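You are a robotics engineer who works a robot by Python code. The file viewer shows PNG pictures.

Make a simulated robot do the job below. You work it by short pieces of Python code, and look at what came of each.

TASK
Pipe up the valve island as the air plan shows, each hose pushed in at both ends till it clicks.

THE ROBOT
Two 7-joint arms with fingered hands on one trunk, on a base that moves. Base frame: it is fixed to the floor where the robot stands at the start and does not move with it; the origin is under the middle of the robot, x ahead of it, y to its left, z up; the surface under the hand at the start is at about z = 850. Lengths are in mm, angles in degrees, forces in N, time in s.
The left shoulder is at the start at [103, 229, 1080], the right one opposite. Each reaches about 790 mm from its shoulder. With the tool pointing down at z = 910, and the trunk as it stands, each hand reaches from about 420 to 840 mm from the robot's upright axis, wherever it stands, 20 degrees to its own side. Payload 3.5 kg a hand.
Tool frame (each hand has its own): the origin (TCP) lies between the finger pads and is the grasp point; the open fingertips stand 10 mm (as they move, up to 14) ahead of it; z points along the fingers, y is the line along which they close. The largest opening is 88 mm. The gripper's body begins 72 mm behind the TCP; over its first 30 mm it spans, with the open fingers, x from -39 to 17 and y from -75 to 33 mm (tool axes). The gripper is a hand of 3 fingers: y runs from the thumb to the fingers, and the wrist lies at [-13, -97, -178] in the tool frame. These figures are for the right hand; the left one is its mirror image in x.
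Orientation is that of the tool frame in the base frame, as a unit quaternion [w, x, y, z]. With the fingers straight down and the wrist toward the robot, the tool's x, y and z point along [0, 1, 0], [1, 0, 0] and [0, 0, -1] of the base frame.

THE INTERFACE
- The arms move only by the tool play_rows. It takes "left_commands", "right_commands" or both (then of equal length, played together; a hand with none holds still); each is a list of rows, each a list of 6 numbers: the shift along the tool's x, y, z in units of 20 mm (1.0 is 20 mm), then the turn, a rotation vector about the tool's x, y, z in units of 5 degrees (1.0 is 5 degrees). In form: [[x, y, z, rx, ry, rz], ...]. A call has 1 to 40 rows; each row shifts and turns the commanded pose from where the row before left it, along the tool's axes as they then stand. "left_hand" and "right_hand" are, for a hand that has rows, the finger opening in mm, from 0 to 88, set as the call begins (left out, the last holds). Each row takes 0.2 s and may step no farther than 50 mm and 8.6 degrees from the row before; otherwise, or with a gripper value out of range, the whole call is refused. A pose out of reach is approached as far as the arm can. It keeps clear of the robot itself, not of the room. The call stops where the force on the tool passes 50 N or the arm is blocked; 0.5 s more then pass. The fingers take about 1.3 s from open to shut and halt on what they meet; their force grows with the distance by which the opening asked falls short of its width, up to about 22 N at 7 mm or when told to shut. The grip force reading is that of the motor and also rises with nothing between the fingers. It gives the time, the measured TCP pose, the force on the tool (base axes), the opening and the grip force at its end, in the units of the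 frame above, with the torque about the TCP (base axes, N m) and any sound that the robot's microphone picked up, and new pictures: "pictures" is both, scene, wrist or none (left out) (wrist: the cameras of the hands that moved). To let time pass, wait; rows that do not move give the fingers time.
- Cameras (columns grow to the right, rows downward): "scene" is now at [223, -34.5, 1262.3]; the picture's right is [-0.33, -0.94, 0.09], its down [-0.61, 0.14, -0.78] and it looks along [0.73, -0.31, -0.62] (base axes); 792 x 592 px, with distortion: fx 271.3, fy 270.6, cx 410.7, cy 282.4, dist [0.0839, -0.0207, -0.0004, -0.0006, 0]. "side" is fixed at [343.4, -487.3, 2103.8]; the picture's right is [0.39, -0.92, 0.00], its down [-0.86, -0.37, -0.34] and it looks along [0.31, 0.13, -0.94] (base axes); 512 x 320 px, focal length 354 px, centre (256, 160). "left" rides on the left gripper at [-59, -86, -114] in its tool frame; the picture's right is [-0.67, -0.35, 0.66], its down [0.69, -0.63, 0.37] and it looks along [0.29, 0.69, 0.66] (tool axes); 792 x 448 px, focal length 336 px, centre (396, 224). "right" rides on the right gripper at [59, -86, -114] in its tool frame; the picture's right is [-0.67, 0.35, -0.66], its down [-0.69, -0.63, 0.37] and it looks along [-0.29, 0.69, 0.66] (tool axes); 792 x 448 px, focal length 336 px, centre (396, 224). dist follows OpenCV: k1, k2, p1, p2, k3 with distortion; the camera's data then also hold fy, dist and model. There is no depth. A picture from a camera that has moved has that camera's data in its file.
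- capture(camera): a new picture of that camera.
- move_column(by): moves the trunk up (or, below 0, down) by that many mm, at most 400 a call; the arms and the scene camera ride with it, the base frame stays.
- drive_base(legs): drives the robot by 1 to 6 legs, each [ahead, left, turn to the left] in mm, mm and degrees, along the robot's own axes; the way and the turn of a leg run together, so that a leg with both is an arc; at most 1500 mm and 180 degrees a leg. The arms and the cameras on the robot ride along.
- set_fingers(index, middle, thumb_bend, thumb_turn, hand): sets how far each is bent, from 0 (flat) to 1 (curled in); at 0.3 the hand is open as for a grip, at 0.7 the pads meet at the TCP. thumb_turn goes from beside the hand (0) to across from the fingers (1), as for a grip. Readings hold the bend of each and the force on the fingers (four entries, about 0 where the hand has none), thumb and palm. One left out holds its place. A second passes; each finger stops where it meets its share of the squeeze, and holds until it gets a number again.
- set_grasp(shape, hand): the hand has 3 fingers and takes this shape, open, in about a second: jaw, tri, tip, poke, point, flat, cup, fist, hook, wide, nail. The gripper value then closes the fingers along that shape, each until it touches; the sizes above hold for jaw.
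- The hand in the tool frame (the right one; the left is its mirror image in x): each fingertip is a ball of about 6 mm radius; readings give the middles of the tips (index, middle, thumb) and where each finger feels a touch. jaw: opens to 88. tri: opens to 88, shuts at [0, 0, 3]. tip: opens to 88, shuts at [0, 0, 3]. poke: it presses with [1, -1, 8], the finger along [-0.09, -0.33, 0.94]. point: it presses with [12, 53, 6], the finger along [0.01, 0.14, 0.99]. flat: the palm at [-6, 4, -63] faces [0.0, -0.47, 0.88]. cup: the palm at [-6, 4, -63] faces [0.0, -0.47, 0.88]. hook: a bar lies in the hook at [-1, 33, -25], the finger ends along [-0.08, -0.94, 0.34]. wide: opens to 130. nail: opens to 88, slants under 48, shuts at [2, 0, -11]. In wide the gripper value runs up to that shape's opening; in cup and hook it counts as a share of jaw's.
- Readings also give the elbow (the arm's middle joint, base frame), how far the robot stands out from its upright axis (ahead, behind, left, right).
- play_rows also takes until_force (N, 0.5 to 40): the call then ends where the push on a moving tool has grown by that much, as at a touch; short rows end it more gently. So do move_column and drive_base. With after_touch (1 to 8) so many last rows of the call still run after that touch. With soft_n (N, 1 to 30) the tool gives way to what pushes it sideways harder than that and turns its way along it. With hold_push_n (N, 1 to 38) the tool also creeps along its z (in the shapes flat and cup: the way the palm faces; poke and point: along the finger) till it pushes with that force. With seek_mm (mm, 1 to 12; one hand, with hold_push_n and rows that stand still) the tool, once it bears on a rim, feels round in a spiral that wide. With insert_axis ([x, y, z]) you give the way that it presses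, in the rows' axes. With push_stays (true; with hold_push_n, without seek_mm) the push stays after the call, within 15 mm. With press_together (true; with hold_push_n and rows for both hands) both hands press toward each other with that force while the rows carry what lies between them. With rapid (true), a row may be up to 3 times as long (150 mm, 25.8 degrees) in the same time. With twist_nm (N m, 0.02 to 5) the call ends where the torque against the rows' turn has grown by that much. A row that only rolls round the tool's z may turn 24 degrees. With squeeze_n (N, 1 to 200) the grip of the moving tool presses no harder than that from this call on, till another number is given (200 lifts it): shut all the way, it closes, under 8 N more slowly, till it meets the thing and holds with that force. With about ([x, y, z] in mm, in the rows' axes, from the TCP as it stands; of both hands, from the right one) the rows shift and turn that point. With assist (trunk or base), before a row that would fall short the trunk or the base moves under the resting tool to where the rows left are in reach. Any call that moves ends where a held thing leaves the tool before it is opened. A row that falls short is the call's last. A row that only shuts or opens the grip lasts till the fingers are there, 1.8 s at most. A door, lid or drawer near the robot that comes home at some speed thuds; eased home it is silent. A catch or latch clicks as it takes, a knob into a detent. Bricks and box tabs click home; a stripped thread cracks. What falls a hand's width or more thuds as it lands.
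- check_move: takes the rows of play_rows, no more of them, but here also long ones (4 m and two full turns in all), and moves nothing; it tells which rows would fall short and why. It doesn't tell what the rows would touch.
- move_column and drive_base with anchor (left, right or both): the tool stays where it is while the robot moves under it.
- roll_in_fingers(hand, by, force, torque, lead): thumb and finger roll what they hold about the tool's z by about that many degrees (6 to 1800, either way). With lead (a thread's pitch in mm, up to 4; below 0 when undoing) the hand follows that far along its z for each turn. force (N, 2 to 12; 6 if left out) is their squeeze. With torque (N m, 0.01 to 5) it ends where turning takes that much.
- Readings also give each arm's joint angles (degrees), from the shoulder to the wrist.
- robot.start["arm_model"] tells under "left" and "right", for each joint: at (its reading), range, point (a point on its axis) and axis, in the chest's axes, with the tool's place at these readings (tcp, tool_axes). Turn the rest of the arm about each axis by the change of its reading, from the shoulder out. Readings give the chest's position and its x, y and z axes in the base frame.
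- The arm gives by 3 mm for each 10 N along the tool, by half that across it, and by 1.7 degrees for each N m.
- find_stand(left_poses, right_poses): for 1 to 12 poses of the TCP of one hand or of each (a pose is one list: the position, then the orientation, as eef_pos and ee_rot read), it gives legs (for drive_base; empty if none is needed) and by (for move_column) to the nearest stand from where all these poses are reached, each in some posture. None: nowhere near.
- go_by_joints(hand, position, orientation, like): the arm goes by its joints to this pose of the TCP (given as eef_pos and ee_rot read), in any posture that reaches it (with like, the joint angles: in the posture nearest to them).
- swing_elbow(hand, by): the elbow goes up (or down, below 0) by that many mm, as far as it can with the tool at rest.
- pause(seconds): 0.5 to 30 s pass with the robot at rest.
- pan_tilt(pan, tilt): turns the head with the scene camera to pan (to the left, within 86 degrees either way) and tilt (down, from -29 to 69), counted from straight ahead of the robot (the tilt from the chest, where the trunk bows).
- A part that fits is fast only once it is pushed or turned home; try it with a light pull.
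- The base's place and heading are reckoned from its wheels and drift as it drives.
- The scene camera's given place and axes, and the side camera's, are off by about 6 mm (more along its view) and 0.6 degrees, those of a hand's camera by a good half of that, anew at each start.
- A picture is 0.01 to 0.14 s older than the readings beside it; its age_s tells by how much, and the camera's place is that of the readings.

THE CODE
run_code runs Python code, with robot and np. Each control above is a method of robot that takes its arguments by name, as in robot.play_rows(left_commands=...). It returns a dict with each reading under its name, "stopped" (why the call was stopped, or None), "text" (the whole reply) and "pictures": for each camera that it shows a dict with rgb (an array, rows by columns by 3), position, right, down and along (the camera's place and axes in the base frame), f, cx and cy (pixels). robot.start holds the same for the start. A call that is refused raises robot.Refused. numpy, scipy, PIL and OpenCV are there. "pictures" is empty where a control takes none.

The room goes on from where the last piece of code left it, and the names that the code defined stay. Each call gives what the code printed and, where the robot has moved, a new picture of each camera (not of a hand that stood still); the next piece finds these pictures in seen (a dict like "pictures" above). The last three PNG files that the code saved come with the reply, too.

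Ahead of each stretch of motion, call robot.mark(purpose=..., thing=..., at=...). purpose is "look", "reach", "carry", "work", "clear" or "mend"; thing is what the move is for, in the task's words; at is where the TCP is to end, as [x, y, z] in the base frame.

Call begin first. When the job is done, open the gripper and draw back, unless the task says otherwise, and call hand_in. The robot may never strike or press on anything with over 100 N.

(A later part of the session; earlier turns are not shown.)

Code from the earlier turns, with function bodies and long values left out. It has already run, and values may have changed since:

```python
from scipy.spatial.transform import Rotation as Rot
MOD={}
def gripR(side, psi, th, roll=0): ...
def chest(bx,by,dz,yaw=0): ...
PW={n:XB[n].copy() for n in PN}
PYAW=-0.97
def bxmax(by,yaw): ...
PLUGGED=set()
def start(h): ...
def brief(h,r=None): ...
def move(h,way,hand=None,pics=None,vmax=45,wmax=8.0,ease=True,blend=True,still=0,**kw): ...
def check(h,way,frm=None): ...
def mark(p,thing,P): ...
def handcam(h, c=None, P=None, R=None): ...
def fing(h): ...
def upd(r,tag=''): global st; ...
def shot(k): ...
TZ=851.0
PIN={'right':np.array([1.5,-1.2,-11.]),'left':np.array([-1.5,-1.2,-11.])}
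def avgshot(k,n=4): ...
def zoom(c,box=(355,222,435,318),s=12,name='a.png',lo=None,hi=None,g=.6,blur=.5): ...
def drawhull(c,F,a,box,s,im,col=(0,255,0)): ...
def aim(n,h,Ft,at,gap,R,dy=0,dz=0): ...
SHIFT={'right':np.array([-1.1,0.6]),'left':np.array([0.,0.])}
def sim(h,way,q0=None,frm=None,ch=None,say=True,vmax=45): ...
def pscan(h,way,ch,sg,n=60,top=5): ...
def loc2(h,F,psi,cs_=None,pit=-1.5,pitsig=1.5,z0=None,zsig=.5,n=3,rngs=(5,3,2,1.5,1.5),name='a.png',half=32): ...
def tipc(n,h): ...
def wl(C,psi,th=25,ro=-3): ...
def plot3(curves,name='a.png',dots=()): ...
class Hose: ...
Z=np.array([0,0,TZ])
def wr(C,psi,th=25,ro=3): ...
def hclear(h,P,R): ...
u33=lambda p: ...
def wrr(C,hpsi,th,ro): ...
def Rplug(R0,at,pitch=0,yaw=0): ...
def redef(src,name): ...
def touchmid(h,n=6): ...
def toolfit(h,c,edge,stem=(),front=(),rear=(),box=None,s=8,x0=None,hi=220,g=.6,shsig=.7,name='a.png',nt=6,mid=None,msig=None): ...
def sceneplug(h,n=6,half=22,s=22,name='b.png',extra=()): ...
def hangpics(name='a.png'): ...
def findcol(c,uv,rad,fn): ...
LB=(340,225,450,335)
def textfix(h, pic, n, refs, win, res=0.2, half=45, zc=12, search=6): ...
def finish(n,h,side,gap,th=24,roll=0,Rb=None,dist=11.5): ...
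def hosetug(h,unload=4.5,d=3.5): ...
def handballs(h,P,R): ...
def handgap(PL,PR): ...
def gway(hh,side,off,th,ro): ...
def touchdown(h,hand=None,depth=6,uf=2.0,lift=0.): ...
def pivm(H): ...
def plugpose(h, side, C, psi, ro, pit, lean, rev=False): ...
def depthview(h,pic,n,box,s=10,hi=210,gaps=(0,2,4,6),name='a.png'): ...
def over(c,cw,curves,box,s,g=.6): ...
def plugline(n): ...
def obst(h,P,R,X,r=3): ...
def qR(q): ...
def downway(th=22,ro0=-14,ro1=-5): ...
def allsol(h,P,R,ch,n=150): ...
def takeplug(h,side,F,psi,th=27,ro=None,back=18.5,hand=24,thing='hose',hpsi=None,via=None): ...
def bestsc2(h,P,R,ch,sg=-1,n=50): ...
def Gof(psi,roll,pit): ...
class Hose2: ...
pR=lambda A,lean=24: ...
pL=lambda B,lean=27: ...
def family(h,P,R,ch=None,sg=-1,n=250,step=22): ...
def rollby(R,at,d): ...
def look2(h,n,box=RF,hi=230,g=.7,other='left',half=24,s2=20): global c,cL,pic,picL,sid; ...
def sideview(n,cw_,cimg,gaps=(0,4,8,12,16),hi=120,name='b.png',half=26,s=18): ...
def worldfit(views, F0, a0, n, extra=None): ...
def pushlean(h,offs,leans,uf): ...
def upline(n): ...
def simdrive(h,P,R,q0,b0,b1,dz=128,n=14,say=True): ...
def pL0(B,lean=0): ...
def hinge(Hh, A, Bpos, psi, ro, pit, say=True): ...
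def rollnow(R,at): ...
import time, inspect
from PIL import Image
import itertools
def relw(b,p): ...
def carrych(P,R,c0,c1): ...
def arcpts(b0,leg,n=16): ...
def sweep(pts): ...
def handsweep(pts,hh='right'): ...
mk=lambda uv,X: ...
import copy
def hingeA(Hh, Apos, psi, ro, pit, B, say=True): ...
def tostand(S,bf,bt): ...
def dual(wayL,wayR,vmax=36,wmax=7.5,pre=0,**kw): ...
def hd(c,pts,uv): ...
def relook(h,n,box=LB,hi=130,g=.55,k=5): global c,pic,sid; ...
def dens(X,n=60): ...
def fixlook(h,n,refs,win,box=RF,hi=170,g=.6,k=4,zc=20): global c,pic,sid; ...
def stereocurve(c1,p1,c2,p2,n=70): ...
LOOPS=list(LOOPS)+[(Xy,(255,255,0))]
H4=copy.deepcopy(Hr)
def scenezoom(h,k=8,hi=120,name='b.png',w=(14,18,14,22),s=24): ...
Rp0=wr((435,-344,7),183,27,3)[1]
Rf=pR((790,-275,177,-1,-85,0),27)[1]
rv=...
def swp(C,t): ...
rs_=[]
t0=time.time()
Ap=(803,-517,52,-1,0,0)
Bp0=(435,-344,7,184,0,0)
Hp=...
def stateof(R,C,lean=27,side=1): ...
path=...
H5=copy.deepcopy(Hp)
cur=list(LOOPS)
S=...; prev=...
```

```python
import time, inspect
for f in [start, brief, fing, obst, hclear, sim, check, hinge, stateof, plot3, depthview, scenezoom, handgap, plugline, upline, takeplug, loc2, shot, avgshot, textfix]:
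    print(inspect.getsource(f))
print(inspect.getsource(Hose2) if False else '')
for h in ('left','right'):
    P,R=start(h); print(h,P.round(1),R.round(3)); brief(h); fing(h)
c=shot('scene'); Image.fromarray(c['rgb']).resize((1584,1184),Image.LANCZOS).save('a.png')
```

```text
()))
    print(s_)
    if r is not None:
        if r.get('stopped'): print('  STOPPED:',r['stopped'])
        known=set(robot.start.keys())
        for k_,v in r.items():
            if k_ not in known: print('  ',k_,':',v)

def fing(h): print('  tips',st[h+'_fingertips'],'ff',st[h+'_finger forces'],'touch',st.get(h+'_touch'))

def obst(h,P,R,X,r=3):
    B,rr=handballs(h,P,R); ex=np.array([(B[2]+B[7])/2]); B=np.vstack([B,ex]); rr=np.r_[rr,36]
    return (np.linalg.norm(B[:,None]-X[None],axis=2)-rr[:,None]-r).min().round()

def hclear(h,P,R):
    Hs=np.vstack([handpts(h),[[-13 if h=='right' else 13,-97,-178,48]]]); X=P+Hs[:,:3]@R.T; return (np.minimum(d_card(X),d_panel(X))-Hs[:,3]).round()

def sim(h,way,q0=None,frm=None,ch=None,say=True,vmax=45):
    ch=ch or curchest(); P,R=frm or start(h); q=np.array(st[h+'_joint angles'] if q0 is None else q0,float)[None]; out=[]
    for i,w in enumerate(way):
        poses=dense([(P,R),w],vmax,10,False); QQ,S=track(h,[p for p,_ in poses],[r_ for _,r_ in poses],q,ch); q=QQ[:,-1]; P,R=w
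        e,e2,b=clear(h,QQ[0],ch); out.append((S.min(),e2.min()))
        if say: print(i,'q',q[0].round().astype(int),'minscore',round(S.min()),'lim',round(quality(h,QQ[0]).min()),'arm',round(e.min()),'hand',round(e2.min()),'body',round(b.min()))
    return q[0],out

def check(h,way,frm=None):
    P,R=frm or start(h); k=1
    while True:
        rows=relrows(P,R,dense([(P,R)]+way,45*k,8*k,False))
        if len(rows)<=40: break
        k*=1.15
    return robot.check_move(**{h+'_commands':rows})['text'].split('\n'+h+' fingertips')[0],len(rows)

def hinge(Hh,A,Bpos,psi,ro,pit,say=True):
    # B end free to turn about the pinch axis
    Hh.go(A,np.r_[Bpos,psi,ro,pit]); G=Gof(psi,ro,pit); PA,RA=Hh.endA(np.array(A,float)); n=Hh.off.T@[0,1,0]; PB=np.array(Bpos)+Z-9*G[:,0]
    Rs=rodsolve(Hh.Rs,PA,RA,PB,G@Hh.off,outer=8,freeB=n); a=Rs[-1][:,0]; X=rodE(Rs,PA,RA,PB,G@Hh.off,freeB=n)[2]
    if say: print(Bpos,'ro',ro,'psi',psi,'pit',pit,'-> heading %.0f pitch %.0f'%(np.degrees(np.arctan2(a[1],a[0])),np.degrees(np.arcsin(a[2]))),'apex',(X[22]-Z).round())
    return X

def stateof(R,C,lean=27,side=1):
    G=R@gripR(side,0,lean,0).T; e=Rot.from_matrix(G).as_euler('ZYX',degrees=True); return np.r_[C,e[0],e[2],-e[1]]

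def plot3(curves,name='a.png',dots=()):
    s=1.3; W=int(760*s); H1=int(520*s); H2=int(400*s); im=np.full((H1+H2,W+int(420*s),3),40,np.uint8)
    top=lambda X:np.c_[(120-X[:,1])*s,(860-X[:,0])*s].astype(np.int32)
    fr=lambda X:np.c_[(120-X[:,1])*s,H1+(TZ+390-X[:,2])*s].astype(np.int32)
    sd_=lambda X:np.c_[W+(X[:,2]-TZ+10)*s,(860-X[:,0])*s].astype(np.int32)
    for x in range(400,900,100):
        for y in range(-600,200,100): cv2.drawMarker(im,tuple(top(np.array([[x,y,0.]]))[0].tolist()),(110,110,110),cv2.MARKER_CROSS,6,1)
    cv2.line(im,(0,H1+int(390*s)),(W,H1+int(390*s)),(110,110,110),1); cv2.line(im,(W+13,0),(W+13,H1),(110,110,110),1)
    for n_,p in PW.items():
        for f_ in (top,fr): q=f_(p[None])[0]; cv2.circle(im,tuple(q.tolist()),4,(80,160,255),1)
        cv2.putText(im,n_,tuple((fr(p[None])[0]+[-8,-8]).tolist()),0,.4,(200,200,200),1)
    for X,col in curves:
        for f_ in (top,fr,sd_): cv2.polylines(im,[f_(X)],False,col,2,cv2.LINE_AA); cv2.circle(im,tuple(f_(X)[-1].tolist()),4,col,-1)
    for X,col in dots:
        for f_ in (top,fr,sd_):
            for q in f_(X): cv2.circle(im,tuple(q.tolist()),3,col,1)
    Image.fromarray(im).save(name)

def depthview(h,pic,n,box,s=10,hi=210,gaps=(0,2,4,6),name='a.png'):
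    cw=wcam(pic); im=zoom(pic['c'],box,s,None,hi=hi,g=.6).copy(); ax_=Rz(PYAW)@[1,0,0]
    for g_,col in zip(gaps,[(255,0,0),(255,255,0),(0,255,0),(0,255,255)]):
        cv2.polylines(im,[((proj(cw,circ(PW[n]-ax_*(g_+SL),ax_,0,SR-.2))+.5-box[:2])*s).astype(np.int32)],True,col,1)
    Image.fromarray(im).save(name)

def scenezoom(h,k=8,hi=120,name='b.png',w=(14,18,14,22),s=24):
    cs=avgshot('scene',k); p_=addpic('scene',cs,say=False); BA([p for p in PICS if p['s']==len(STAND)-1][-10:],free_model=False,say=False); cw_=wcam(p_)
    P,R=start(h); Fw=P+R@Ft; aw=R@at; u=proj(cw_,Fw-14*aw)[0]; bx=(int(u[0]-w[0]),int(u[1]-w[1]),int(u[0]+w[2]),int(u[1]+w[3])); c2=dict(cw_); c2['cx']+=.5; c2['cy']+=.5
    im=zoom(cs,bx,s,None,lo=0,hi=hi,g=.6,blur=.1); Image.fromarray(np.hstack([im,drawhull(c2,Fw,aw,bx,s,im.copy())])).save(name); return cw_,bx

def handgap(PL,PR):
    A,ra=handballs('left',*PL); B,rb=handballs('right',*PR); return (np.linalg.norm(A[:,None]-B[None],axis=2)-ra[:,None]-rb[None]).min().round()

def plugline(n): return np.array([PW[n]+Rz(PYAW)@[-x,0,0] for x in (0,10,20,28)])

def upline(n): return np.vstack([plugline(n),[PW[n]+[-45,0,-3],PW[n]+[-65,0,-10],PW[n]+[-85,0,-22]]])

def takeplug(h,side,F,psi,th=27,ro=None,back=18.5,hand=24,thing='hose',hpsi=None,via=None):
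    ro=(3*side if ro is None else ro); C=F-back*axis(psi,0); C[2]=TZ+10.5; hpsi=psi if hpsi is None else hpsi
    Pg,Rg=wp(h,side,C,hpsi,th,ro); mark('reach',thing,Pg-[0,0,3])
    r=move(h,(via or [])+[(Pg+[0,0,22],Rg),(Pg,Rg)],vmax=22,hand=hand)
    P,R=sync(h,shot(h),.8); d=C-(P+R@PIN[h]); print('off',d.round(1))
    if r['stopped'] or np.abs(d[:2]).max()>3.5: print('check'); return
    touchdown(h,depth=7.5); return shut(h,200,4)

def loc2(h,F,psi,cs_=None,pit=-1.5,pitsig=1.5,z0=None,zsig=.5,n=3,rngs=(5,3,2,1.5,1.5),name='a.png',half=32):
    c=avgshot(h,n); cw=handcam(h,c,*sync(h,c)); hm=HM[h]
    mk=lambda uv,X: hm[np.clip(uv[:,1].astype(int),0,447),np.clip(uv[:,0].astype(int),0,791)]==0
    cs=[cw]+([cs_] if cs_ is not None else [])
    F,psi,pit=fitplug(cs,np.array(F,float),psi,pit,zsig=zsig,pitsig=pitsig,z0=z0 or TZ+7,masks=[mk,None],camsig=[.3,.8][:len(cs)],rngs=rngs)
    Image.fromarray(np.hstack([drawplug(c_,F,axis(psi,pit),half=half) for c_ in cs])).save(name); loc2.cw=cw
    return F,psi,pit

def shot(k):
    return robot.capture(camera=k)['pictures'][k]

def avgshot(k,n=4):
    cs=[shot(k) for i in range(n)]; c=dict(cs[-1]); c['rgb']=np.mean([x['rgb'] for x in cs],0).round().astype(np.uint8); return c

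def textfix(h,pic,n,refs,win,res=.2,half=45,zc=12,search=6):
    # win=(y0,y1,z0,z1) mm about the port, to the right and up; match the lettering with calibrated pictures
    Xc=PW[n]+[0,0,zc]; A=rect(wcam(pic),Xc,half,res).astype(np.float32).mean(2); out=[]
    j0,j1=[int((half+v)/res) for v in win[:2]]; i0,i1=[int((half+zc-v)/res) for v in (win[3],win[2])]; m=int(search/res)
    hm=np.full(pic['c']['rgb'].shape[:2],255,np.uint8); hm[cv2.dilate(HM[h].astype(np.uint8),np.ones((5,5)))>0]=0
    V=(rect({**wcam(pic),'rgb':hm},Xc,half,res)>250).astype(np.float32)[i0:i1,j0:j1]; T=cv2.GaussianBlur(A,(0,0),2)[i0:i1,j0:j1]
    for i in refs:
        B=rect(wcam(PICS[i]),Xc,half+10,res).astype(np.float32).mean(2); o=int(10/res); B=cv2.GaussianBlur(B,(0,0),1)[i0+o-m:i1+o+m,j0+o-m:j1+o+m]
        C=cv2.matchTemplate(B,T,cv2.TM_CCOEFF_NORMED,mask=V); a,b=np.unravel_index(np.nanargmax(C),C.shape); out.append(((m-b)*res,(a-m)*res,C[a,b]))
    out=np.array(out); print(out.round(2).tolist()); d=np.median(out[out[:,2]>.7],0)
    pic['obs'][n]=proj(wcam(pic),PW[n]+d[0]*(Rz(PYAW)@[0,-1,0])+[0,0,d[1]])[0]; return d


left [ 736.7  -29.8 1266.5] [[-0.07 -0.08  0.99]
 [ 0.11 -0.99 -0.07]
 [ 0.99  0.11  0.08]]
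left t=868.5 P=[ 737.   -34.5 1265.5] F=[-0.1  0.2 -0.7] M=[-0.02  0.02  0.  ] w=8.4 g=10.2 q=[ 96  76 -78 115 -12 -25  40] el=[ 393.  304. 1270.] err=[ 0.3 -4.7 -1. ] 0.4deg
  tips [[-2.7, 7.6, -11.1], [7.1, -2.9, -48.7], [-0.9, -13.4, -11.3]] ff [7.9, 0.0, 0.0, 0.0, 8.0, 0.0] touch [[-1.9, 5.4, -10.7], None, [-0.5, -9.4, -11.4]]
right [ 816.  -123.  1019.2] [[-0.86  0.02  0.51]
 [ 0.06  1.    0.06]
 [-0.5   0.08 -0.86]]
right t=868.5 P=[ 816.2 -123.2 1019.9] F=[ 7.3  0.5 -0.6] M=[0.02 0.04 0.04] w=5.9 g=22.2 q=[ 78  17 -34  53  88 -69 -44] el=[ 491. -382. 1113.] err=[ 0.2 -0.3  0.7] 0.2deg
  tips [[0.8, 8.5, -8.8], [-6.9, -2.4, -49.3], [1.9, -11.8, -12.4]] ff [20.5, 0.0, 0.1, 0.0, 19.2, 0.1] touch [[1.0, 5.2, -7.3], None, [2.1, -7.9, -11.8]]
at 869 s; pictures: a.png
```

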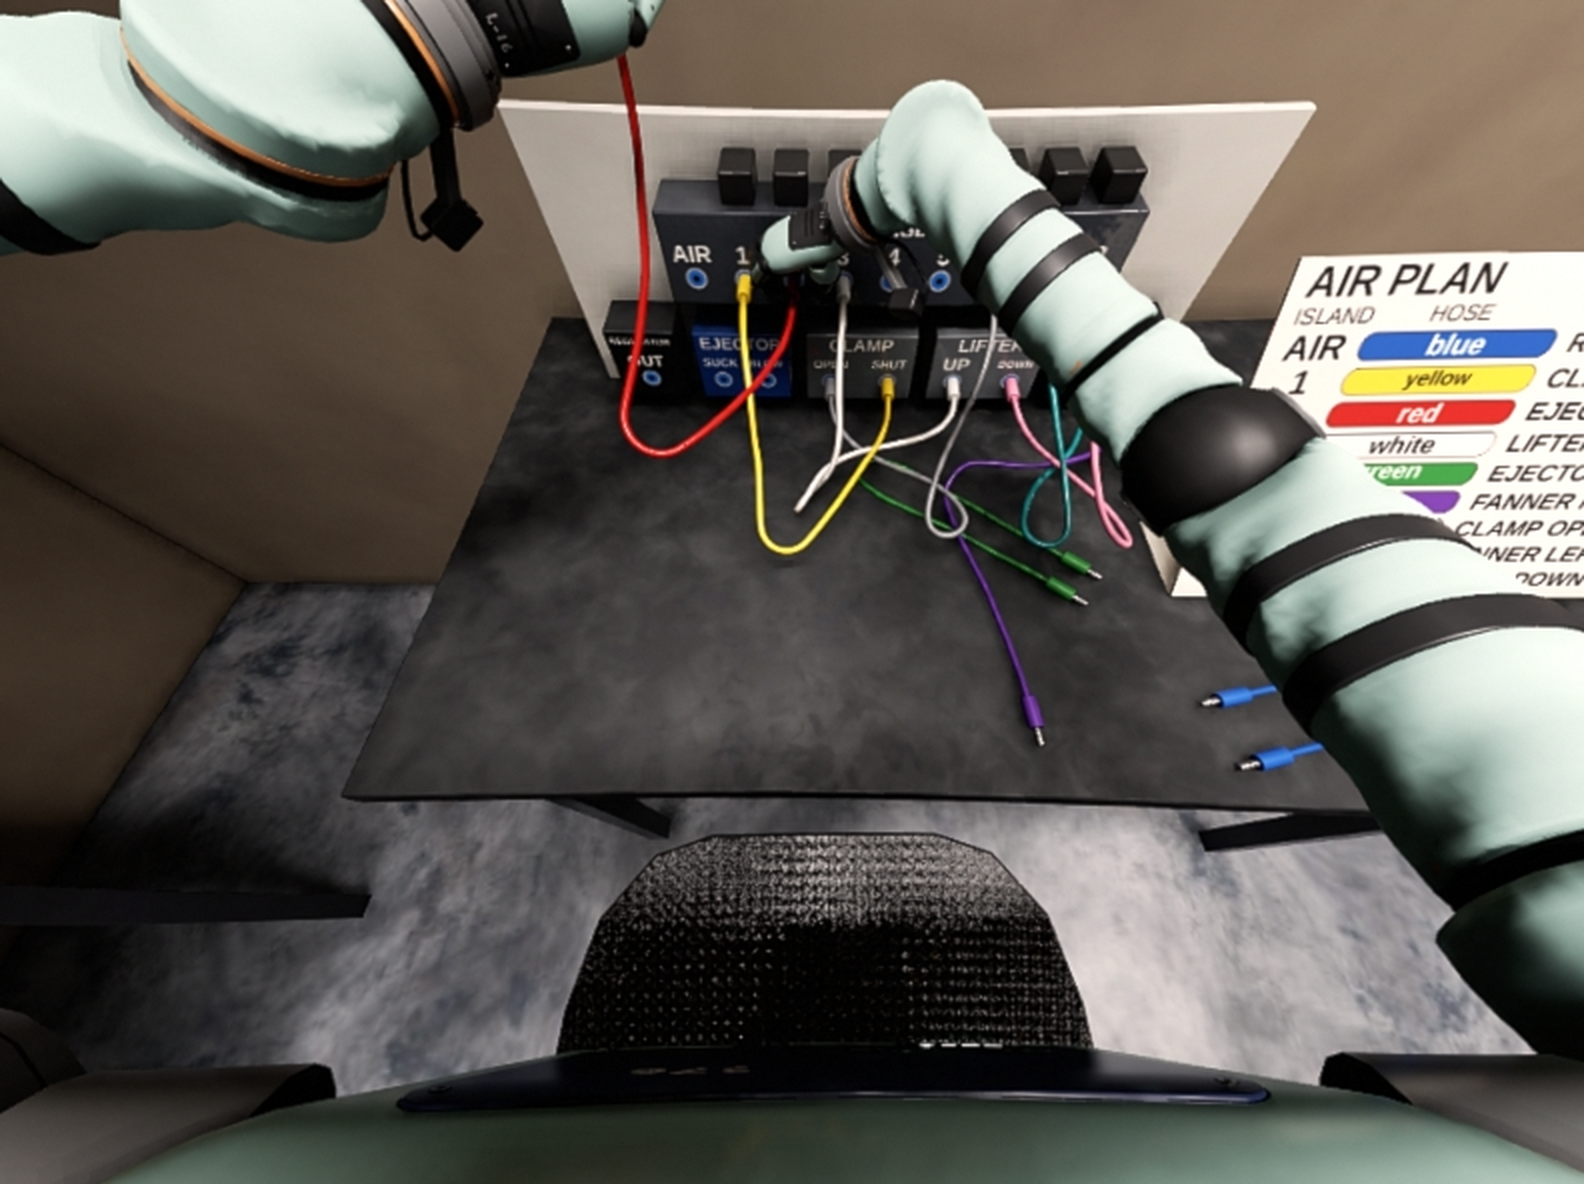

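```python
P,R=start('right'); P1=P-26*R[:,2]
wR=[(P1,R),(P1+[-35,-25,55],R),pR((660,-290,300,-10,3,0),27)]
sim('right',wR)
SB=[(725,-15,300,8,-16,68),(738,-8,195,6,-16,55),(750,-15,110,4,-15,35),(760,-50,64,2,-13,15),(772,-87,54,0,-12,3)]
wL=[pL(B) for B in SB]
sim('left',wL)
Y=dens(LOOPS[3][0]) if isinstance(LOOPS,list) else None
print(type(LOOPS),[ (type(l),len(l)) for l in LOOPS], Y[::max(1,len(Y)//12)].round())
for B,w in zip(SB,wL): print(B,'yellow',obst('left',*w,Y),'plug1',obst('left',*w,plugline('1'),7),'OPEN',obst('left',*w,plugline('OPEN'),7),'panel',hclear('left',*w).min())
print({k:v.round(1).tolist() for k,v in PW.items()})
A=stateof(R,PW['2']+[-19,0,0]-Z,30,1); print(A.round(1))
import copy
Hh=copy.deepcopy(H4); cur=[]
for B,col in zip(SB,[(255,80,80),(255,160,80),(255,255,80),(80,255,80),(80,255,255)]):
    X=hinge(Hh,A,B[:3],B[3],B[4],B[5]); cur.append((X,col))
plot3(cur+[(Y,(200,200,0))])
```

```text
0 q [ 81  23 -44  59  95 -66 -39] minscore 39 lim 39 arm 130 hand 32 body 230
1 q [ 91  40 -63  75 108 -57 -31] minscore 47 lim 47 arm 132 hand 51 body 245
2 q [ 66  51 -22 107 108 -97  -1] minscore 37 lim 37 arm 134 hand 106 body 263
0 q [ 54  64 -45 113 -19 -14  14] minscore 29 lim 29 arm 219 hand 131 body 276
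1 q [ 46  58 -45 104   9  -4 -17] minscore 34 lim 34 arm 164 hand 105 body 297
2 q [ 60  59 -67  93  29   1 -18] minscore 43 lim 43 arm 150 hand 67 body 298
3 q [ 81  51 -95  80  11   9  25] minscore 52 lim 52 arm 156 hand 62 body 282
4 q [  88   41 -104   66   -7   22   52] minscore 43 lim 43 arm 142 hand 57 body 261
<class 'list'> [(<class 'tuple'>, 2), (<class 'tuple'>, 2), (<class 'tuple'>, 2), (<class 'tuple'>, 2)] [[ 800.  -76. 1028.]
 [ 754.  -79. 1021.]
 [ 717.  -81.  993.]
 [ 688.  -81.  957.]
 [ 654.  -82.  924.]
 [ 614.  -87.  901.]
 [ 577. -107.  884.]
 [ 598. -145.  890.]
 [ 637. -170.  899.]
 [ 675. -196.  906.]
 [ 715. -220.  910.]
 [ 760. -233.  906.]]
(725, -15, 300, 8, -16, 68) yellow 135.0 plug1 150.0 OPEN 280.0 panel 131.0
(738, -8, 195, 6, -16, 55) yellow 56.0 plug1 89.0 OPEN 203.0 panel 105.0
(750, -15, 110, 4, -15, 35) yellow 27.0 plug1 79.0 OPEN 148.0 panel 90.0
(760, -50, 64, 2, -13, 15) yellow 13.0 plug1 74.0 OPEN 96.0 panel 74.0
(772, -87, 54, 0, -12, 3) yellow 18.0 plug1 54.0 OPEN 56.0 panel 57.0
{'AIR': [830.7, -25.5, 1027.8], '1': [829.8, -75.5, 1027.8], '2': [828.9, -125.5, 1027.8], '3': [827.9, -175.4, 1027.8], '4': [827.0, -225.4, 1027.8], '5': [826.1, -275.4, 1027.8], '6': [825.2, -325.4, 1027.8], '7': [824.3, -375.3, 1027.8], '8': [823.4, -425.3, 1027.8], 'OUT': [832.1, 54.2, 902.8], 'SUCK': [830.5, -33.7, 902.8], 'BLOW': [829.5, -87.6, 902.8], 'OPEN': [828.1, -165.5, 902.8], 'SHUT': [826.9, -235.4, 902.8], 'UP': [825.4, -315.3, 902.8], 'DOWN': [824.1, -385.3, 902.8], 'LEFT': [822.7, -463.1, 902.8], 'RIGHT': [821.8, -517.1, 902.8]}
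[ 809.9 -125.5  176.8   -1.2    4.8    0.2]
(725, -15, 300) ro -16 psi 8 pit 68 -> heading 11 pitch 72 apex [620. -22.  55.]
(738, -8, 195) ro -16 psi 6 pit 55 -> heading 19 pitch 68 apex [ 621. -133.    5.]
(750, -15, 110) ro -15 psi 4 pit 35 -> heading 16 pitch 53 apex [ 624. -196.   14.]
(760, -50, 64) ro -13 psi 2 pit 15 -> heading 9 pitch 32 apex [ 615. -227.   40.]
(772, -87, 54) ro -12 psi 0 pit 3 -> heading 2 pitch 9 apex [ 577. -213.   92.]
at 869 s; pictures: a.png
```

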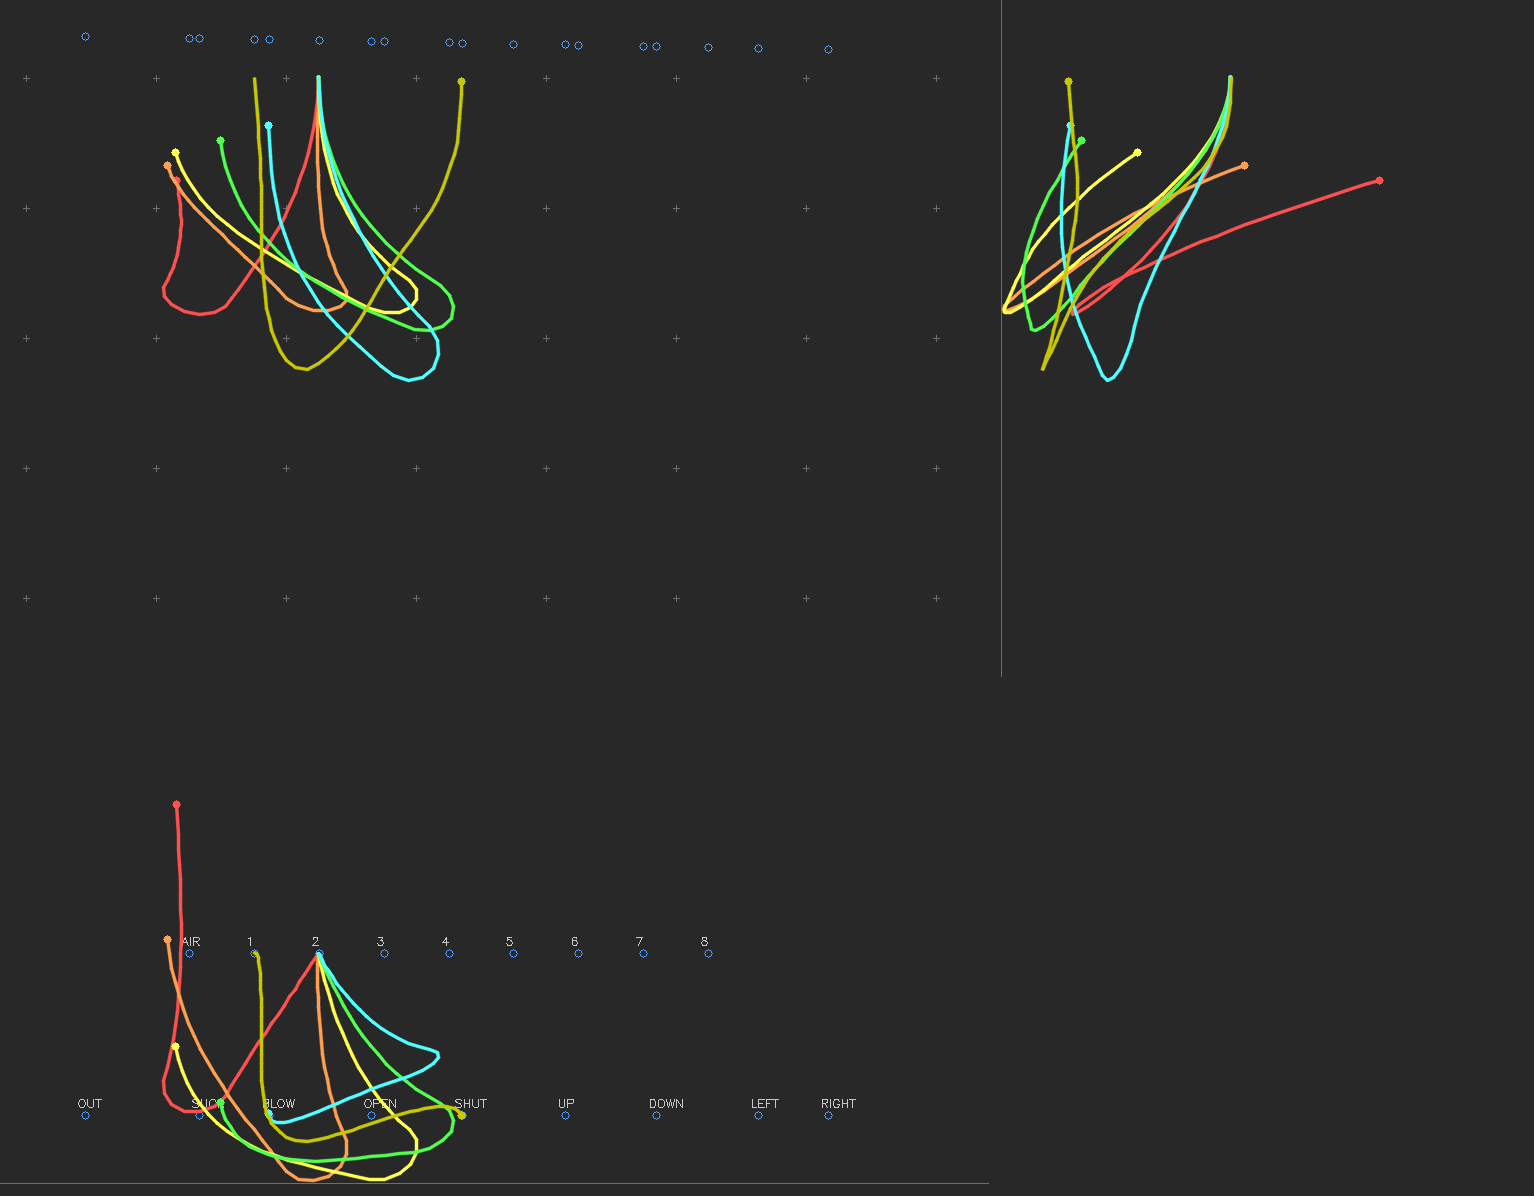

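```python
P,R=start('right'); P1=P-26*R[:,2]
wR=[(P1,R),(P1+[-35,-25,55],R),pR((660,-290,300,-10,3,0),27)]
mark('clear','red hose',wR[-1][0])
r=upd(robot.play_rows(right_commands=[[0]*6]*2,right_hand=24)); brief('right',r); fing('right')
r=move('right',wR,vmax=30)
```

```text
right t=870.3 P=[ 815.8 -124.2 1019.3] F=[ 0.4 -0.3 -0.3] M=[-0.01 -0.01  0.01] w=25.2 g=0.0 q=[ 78  17 -34  53  88 -69 -45] el=[ 491. -382. 1113.] err=[-0.2 -1.2  0.1] 0.1deg
   left_mean force : [0.16, 0.07, -0.22]
   left_touch : [[-1.3, 5.0, -11.1], None, [-2.6, -8.8, -12.9]]
   right_mean force : [1.62, 0.49, 0.07]
   right joints allow a turn about the tool's z of : [120.0, -20.0]
  tips [[1.6, 18.3, -9.9], [-7.6, -3.1, -40.6], [1.9, -18.7, -12.1]] ff [0.0, 0.0, 0.0, 0.1, 0.0, 0.0] touch None
right t=873.6 P=[ 664.7 -288.7 1140.5] F=[-0.1  0.2  0.2] M=[-0.01 -0.01  0.01] w=24.6 g=0.0 q=[ 68  56 -27 108 108 -90  -2] el=[ 432. -580. 1149.] err=[-1.8  0.7 -1.5] 0.3deg
   left_touch : [[-1.6, 4.8, -10.8], None, [-1.5, -9.5, -11.9]]
   right joints allow a turn about the tool's z of : [100.0, -100.0]
at 874 s; pictures: scene, right, side
```

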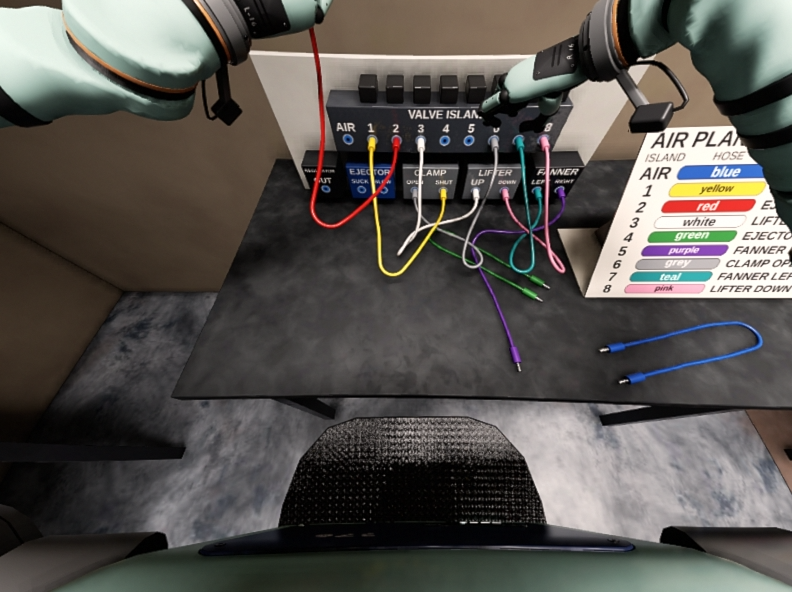

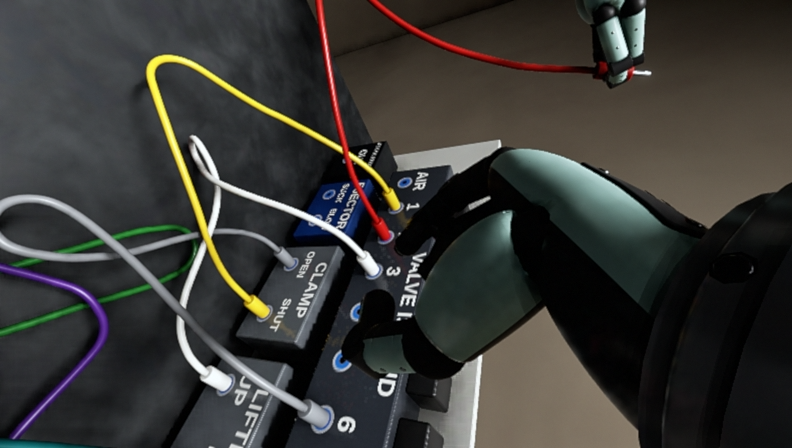

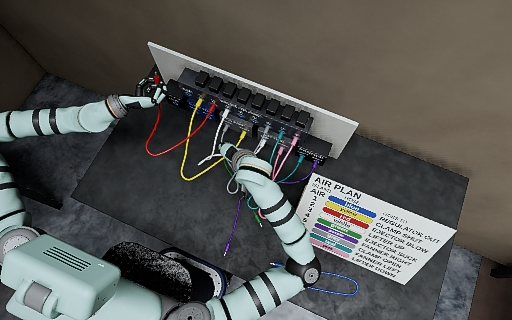

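```python
h='left'; c=avgshot(h,3)
a0=np.array([np.cos(np.radians(27)),0,np.sin(np.radians(27))]); at=a0; Ft=PIN[h]+19*a0
ct=handcam(h,c,np.zeros(3),np.eye(3)); ct['cx']-=SHIFT[h][0]; ct['cy']-=SHIFT[h][1]
Image.fromarray(drawhull(ct,Ft,at,LB,10,zoom(c,LB,10,None,hi=200,g=.6))).save('a.png'); print(touchmid(h,3))
Image.fromarray(c['rgb']).save('b.png')
```

```text
(array([ -1.57,  -2.08, -11.47]), 3)
at 874 s; pictures: a.png, b.png
```

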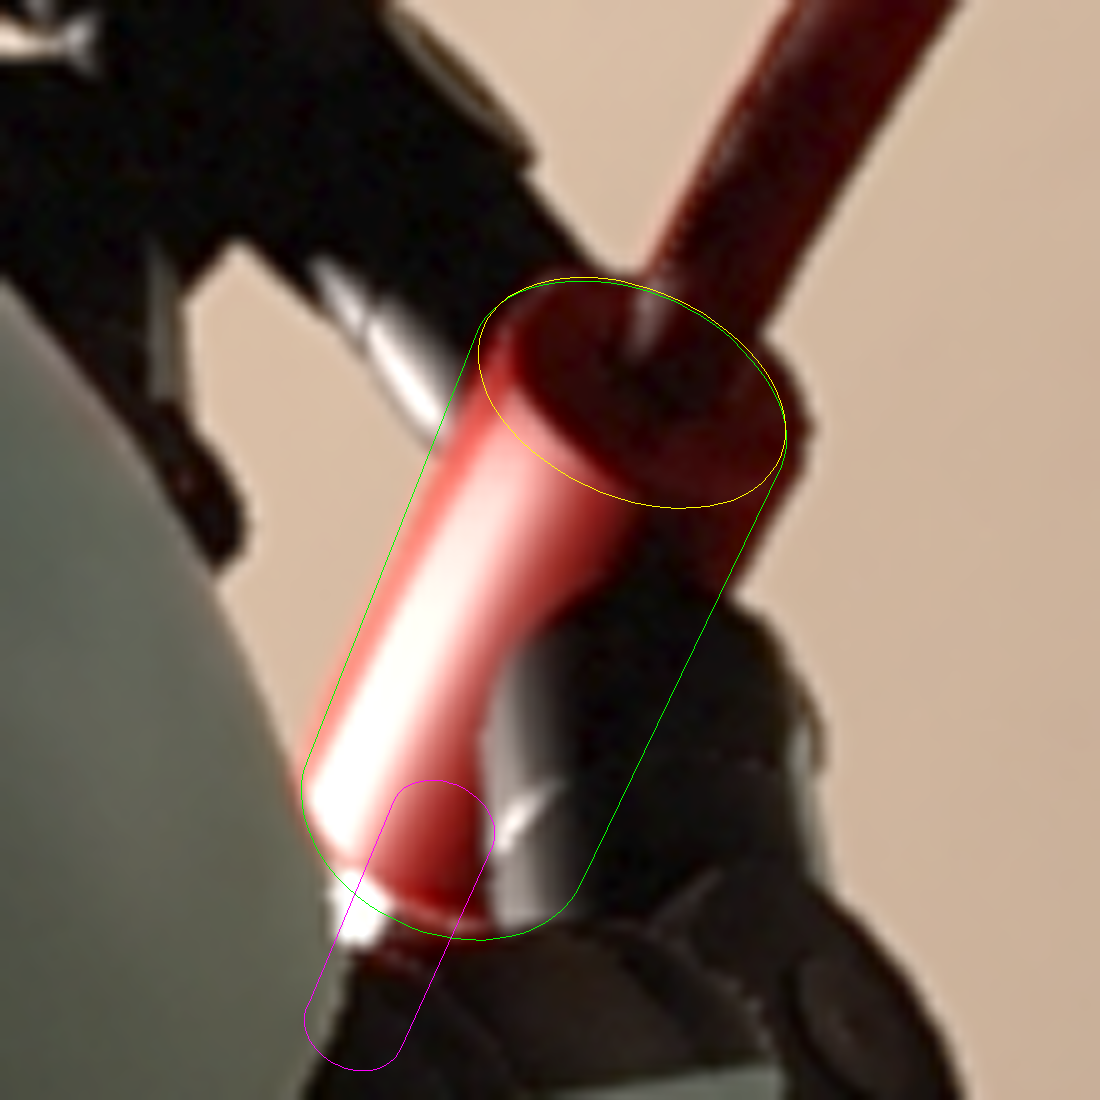

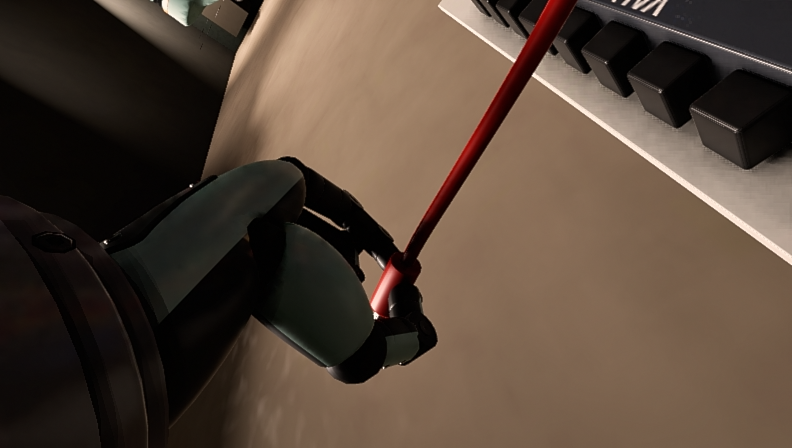

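```python
SB=[(725,-15,300,8,-16,69),(738,-8,195,10,-16,60),(750,-15,110,8,-15,42),(757,-42,72,4,-14,24)]
wL=[pL(B,24) for B in SB]
q,out=sim('left',wL)
mark('carry','red hose',pL((772,-87,54,0,-12,3),24)[0])
r=move('left',wL,vmax=32,wmax=6.5); fing('left')
```

```text
0 q [ 57  66 -48 113 -15 -13  13] minscore 30 lim 30 arm 231 hand 131 body 278
1 q [ 43  55 -41 105   8  -9 -19] minscore 33 lim 33 arm 150 hand 107 body 289
2 q [ 50  54 -55  95  37  -6 -34] minscore 43 lim 43 arm 134 hand 61 body 289
3 q [ 78  54 -93  84  55   8 -24] minscore 53 lim 53 arm 144 hand 57 body 287
left t=877.0 P=[764.8 -49.9 917.3] F=[ 0.6 -0.5  0.6] M=[0.04 0.03 0.02] w=7.7 g=9.4 q=[ 72  54 -83  86 -32   2  60] el=[ 444.  259. 1132.] err=[-1.3 -5.1  0. ] 0.4deg
   left_touch : [[-3.3, 5.1, -11.0], None, [-1.5, -8.1, -10.6]]
   left joints allow a turn about the tool's z of : [230.0, -140.0]
  tips [[-3.5, 8.7, -11.2], [7.4, -2.1, -49.9], [-2.3, -12.4, -11.0]] ff [7.7, 0.0, 0.0, 0.0, 7.8, 0.1] touch [[-3.3, 5.1, -11.0], None, [-1.5, -8.1, -10.6]]
at 877 s; pictures: scene, left, side
```

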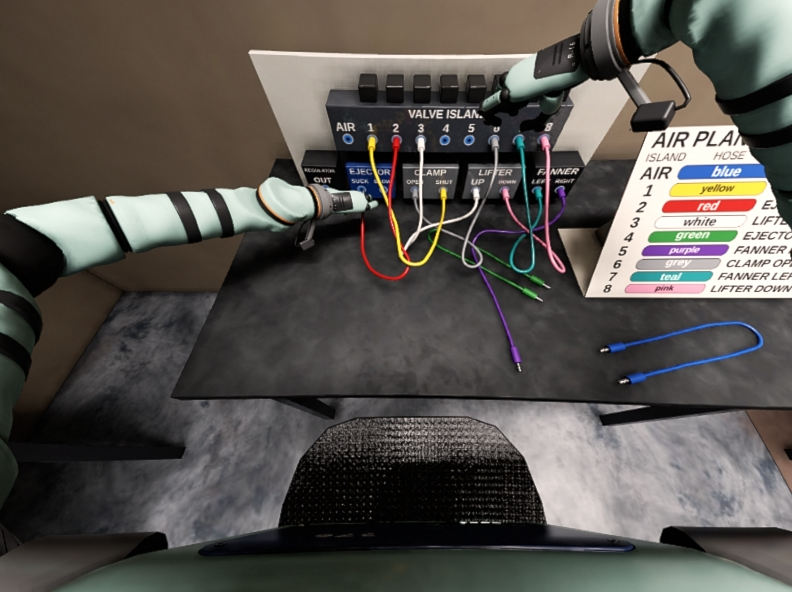

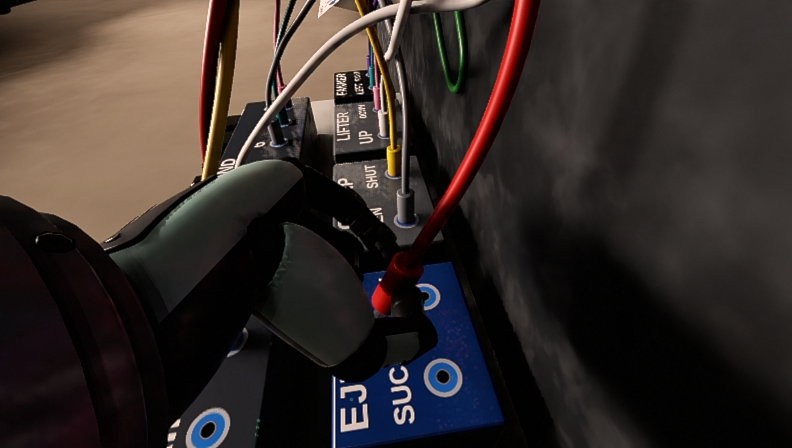

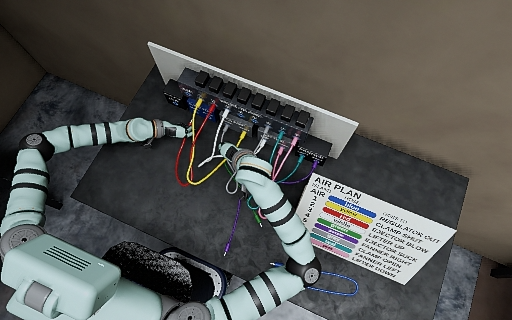

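```python
h='left'; at=np.array([np.cos(np.radians(20)),0,np.sin(np.radians(20))]); Ft=PIN[h]+19*at
fixlook(h,'BLOW',None,None,LB,hi=200)
Image.fromarray(zoom(c,LB,10,None,hi=150,g=.55)).save('b.png')
```

```text
{'AIR': [0.1, -0.0], 'SUCK': [-0.0, 0.1]}
cam [764.6 -48.7 917.6] read [764.6 -49.9 917.3] used [765.  -48.  917.4]
  tip (est) rel port [-44.2  44.4  36.5] heading 6.4 pitch 27.9
at 877 s; pictures: a.png, b.png
```

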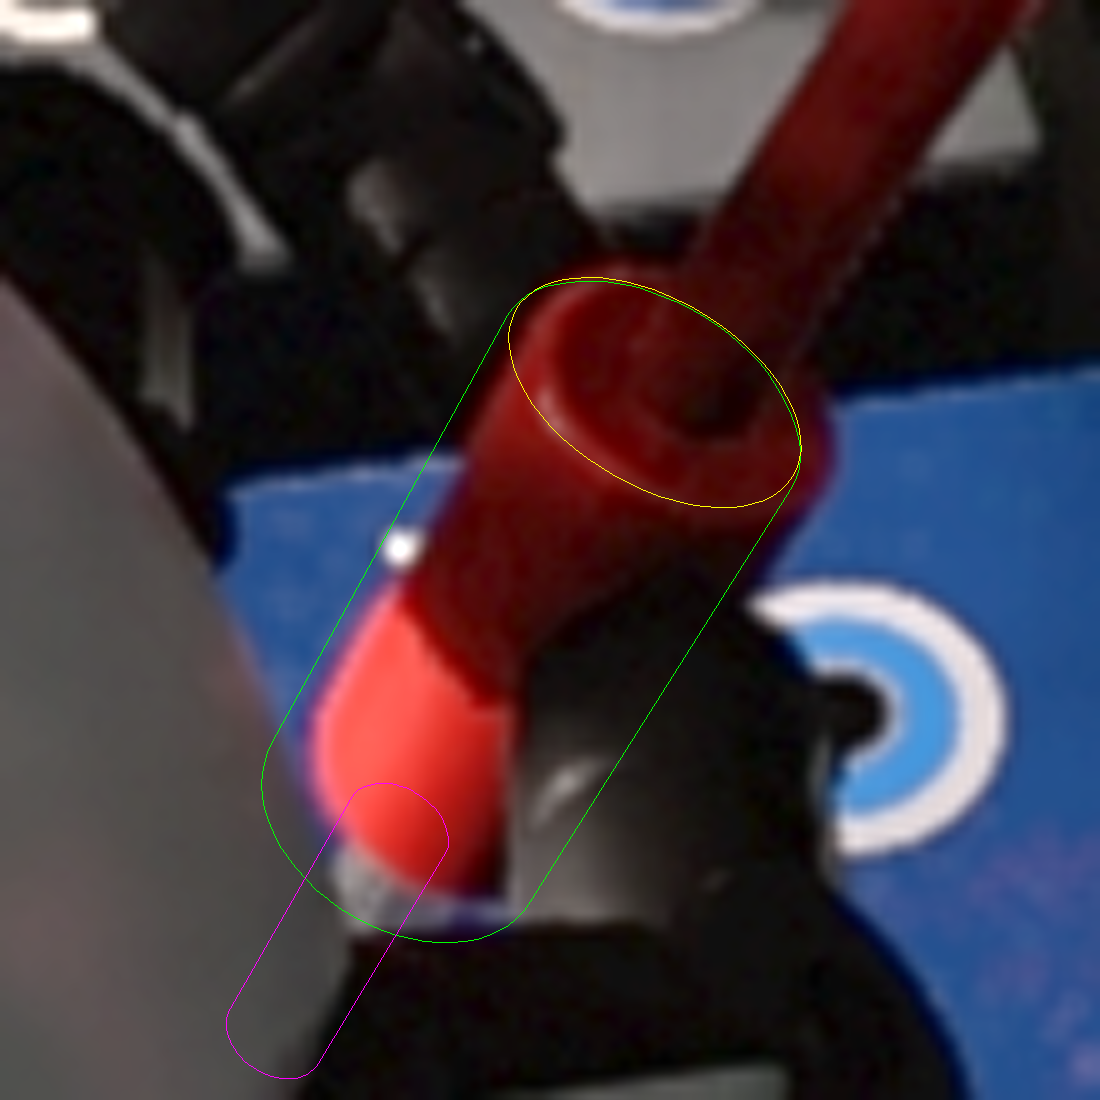

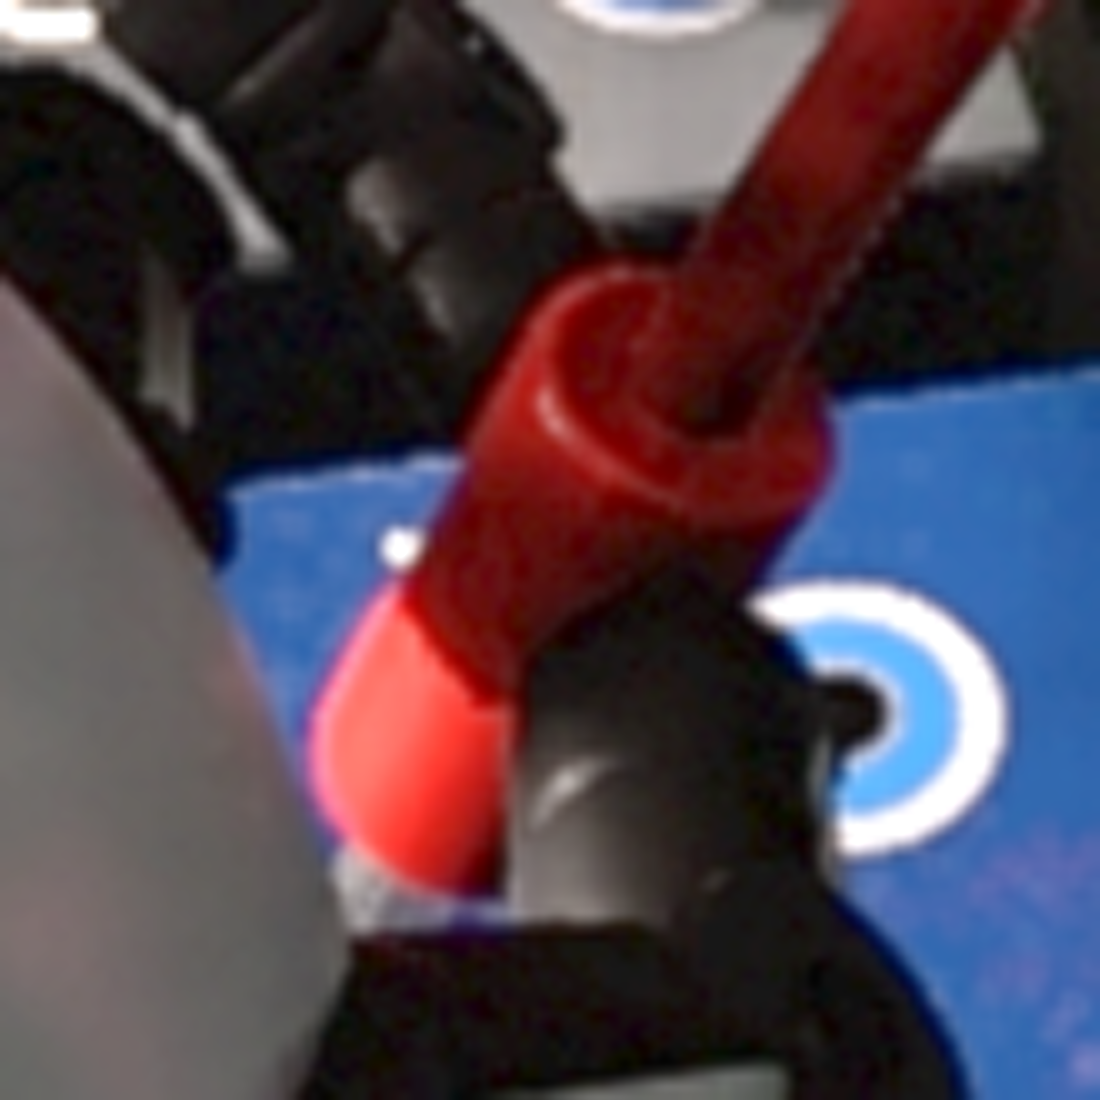

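```python
Ft,at=toolfit(h,c,[(470,440),(425,535),(365,628),(327,688),(824,485),(790,541),(766,579)],front=[(311,742),(325,800),(370,860),(440,890)],rear=[(560,283),(610,262),(660,266),(824,400),(834,440)],box=LB,s=10,x0=(Ft,at),nt=1)
tipc('BLOW',h)
print(stateof(start(h)[1],start(h)[0]+start(h)[1]@PIN[h]-Z,np.degrees(np.arcsin(at[2])),-1).round(1))
for ln in (26,):
  for ro in (-12,-8,-16):
    Rg=wl(np.array([780,-88,TZ+52.]),PYAW,ln,ro)[1]; w=aim('BLOW',h,Ft,at,22,Rg); print(ro,(Rg@at).round(3),w[0].round(1)); sim(h,[w,aim('BLOW',h,Ft,at,-16,Rg)])
```

```text
front [13.6  0.3 -2.9] axis [0.9  0.11 0.42] +- [0.8 0.9] lean 25.1 yaw 7.2 shift/bias [-0.1 -0.1 -0.2] tip [27.5  2.1  3.7] +- [0.6 0.5 0.5]
  res [-0.2 -2.  -0.3  0.7 -0.1  0.6  0.9  0.6  0.2  0.4 -0.9  1.1  0.9  0.1 -1.2 -0.5 -0.2 -0.2  0.2  0.4 -0.4  0.2 -0.2 -0.5] pinch behind front 17.9 mid [ -2.4  -1.5 -10.8] 1
  tip (est) rel port [-44.3  40.3  32.9] heading -2.0 pitch 24.1
[755.8 -45.2  72.2   3.9 -13.8  22.9]
-12 [ 0.99 -0.13  0.04] [781.2 -86.5 893.8]
0 q [ 81  39 -88  60 -40  34  70] minscore 40 lim 40 arm 136 hand 52 body 262
1 q [ 82  29 -89  37 -36  47  58] minscore 17 lim 17 arm 103 hand 14 body 241
-8 [ 0.99 -0.13  0.03] [781.2 -85.9 893.8]
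0 q [ 82  39 -88  60 -50  34  79] minscore 40 lim 40 arm 132 hand 52 body 261
1 q [ 82  29 -87  39 -44  46  65] minscore 19 lim 19 arm 99 hand 14 body 241
-16 [ 0.99 -0.12  0.04] [781.2 -87.2 893.8]
0 q [ 80  39 -89  58 -30  34  62] minscore 38 lim 38 arm 139 hand 52 body 262
1 q [ 81  28 -91  35 -27  48  52] minscore 15 lim 15 arm 106 hand 14 body 240
at 877 s; pictures: a.png
```

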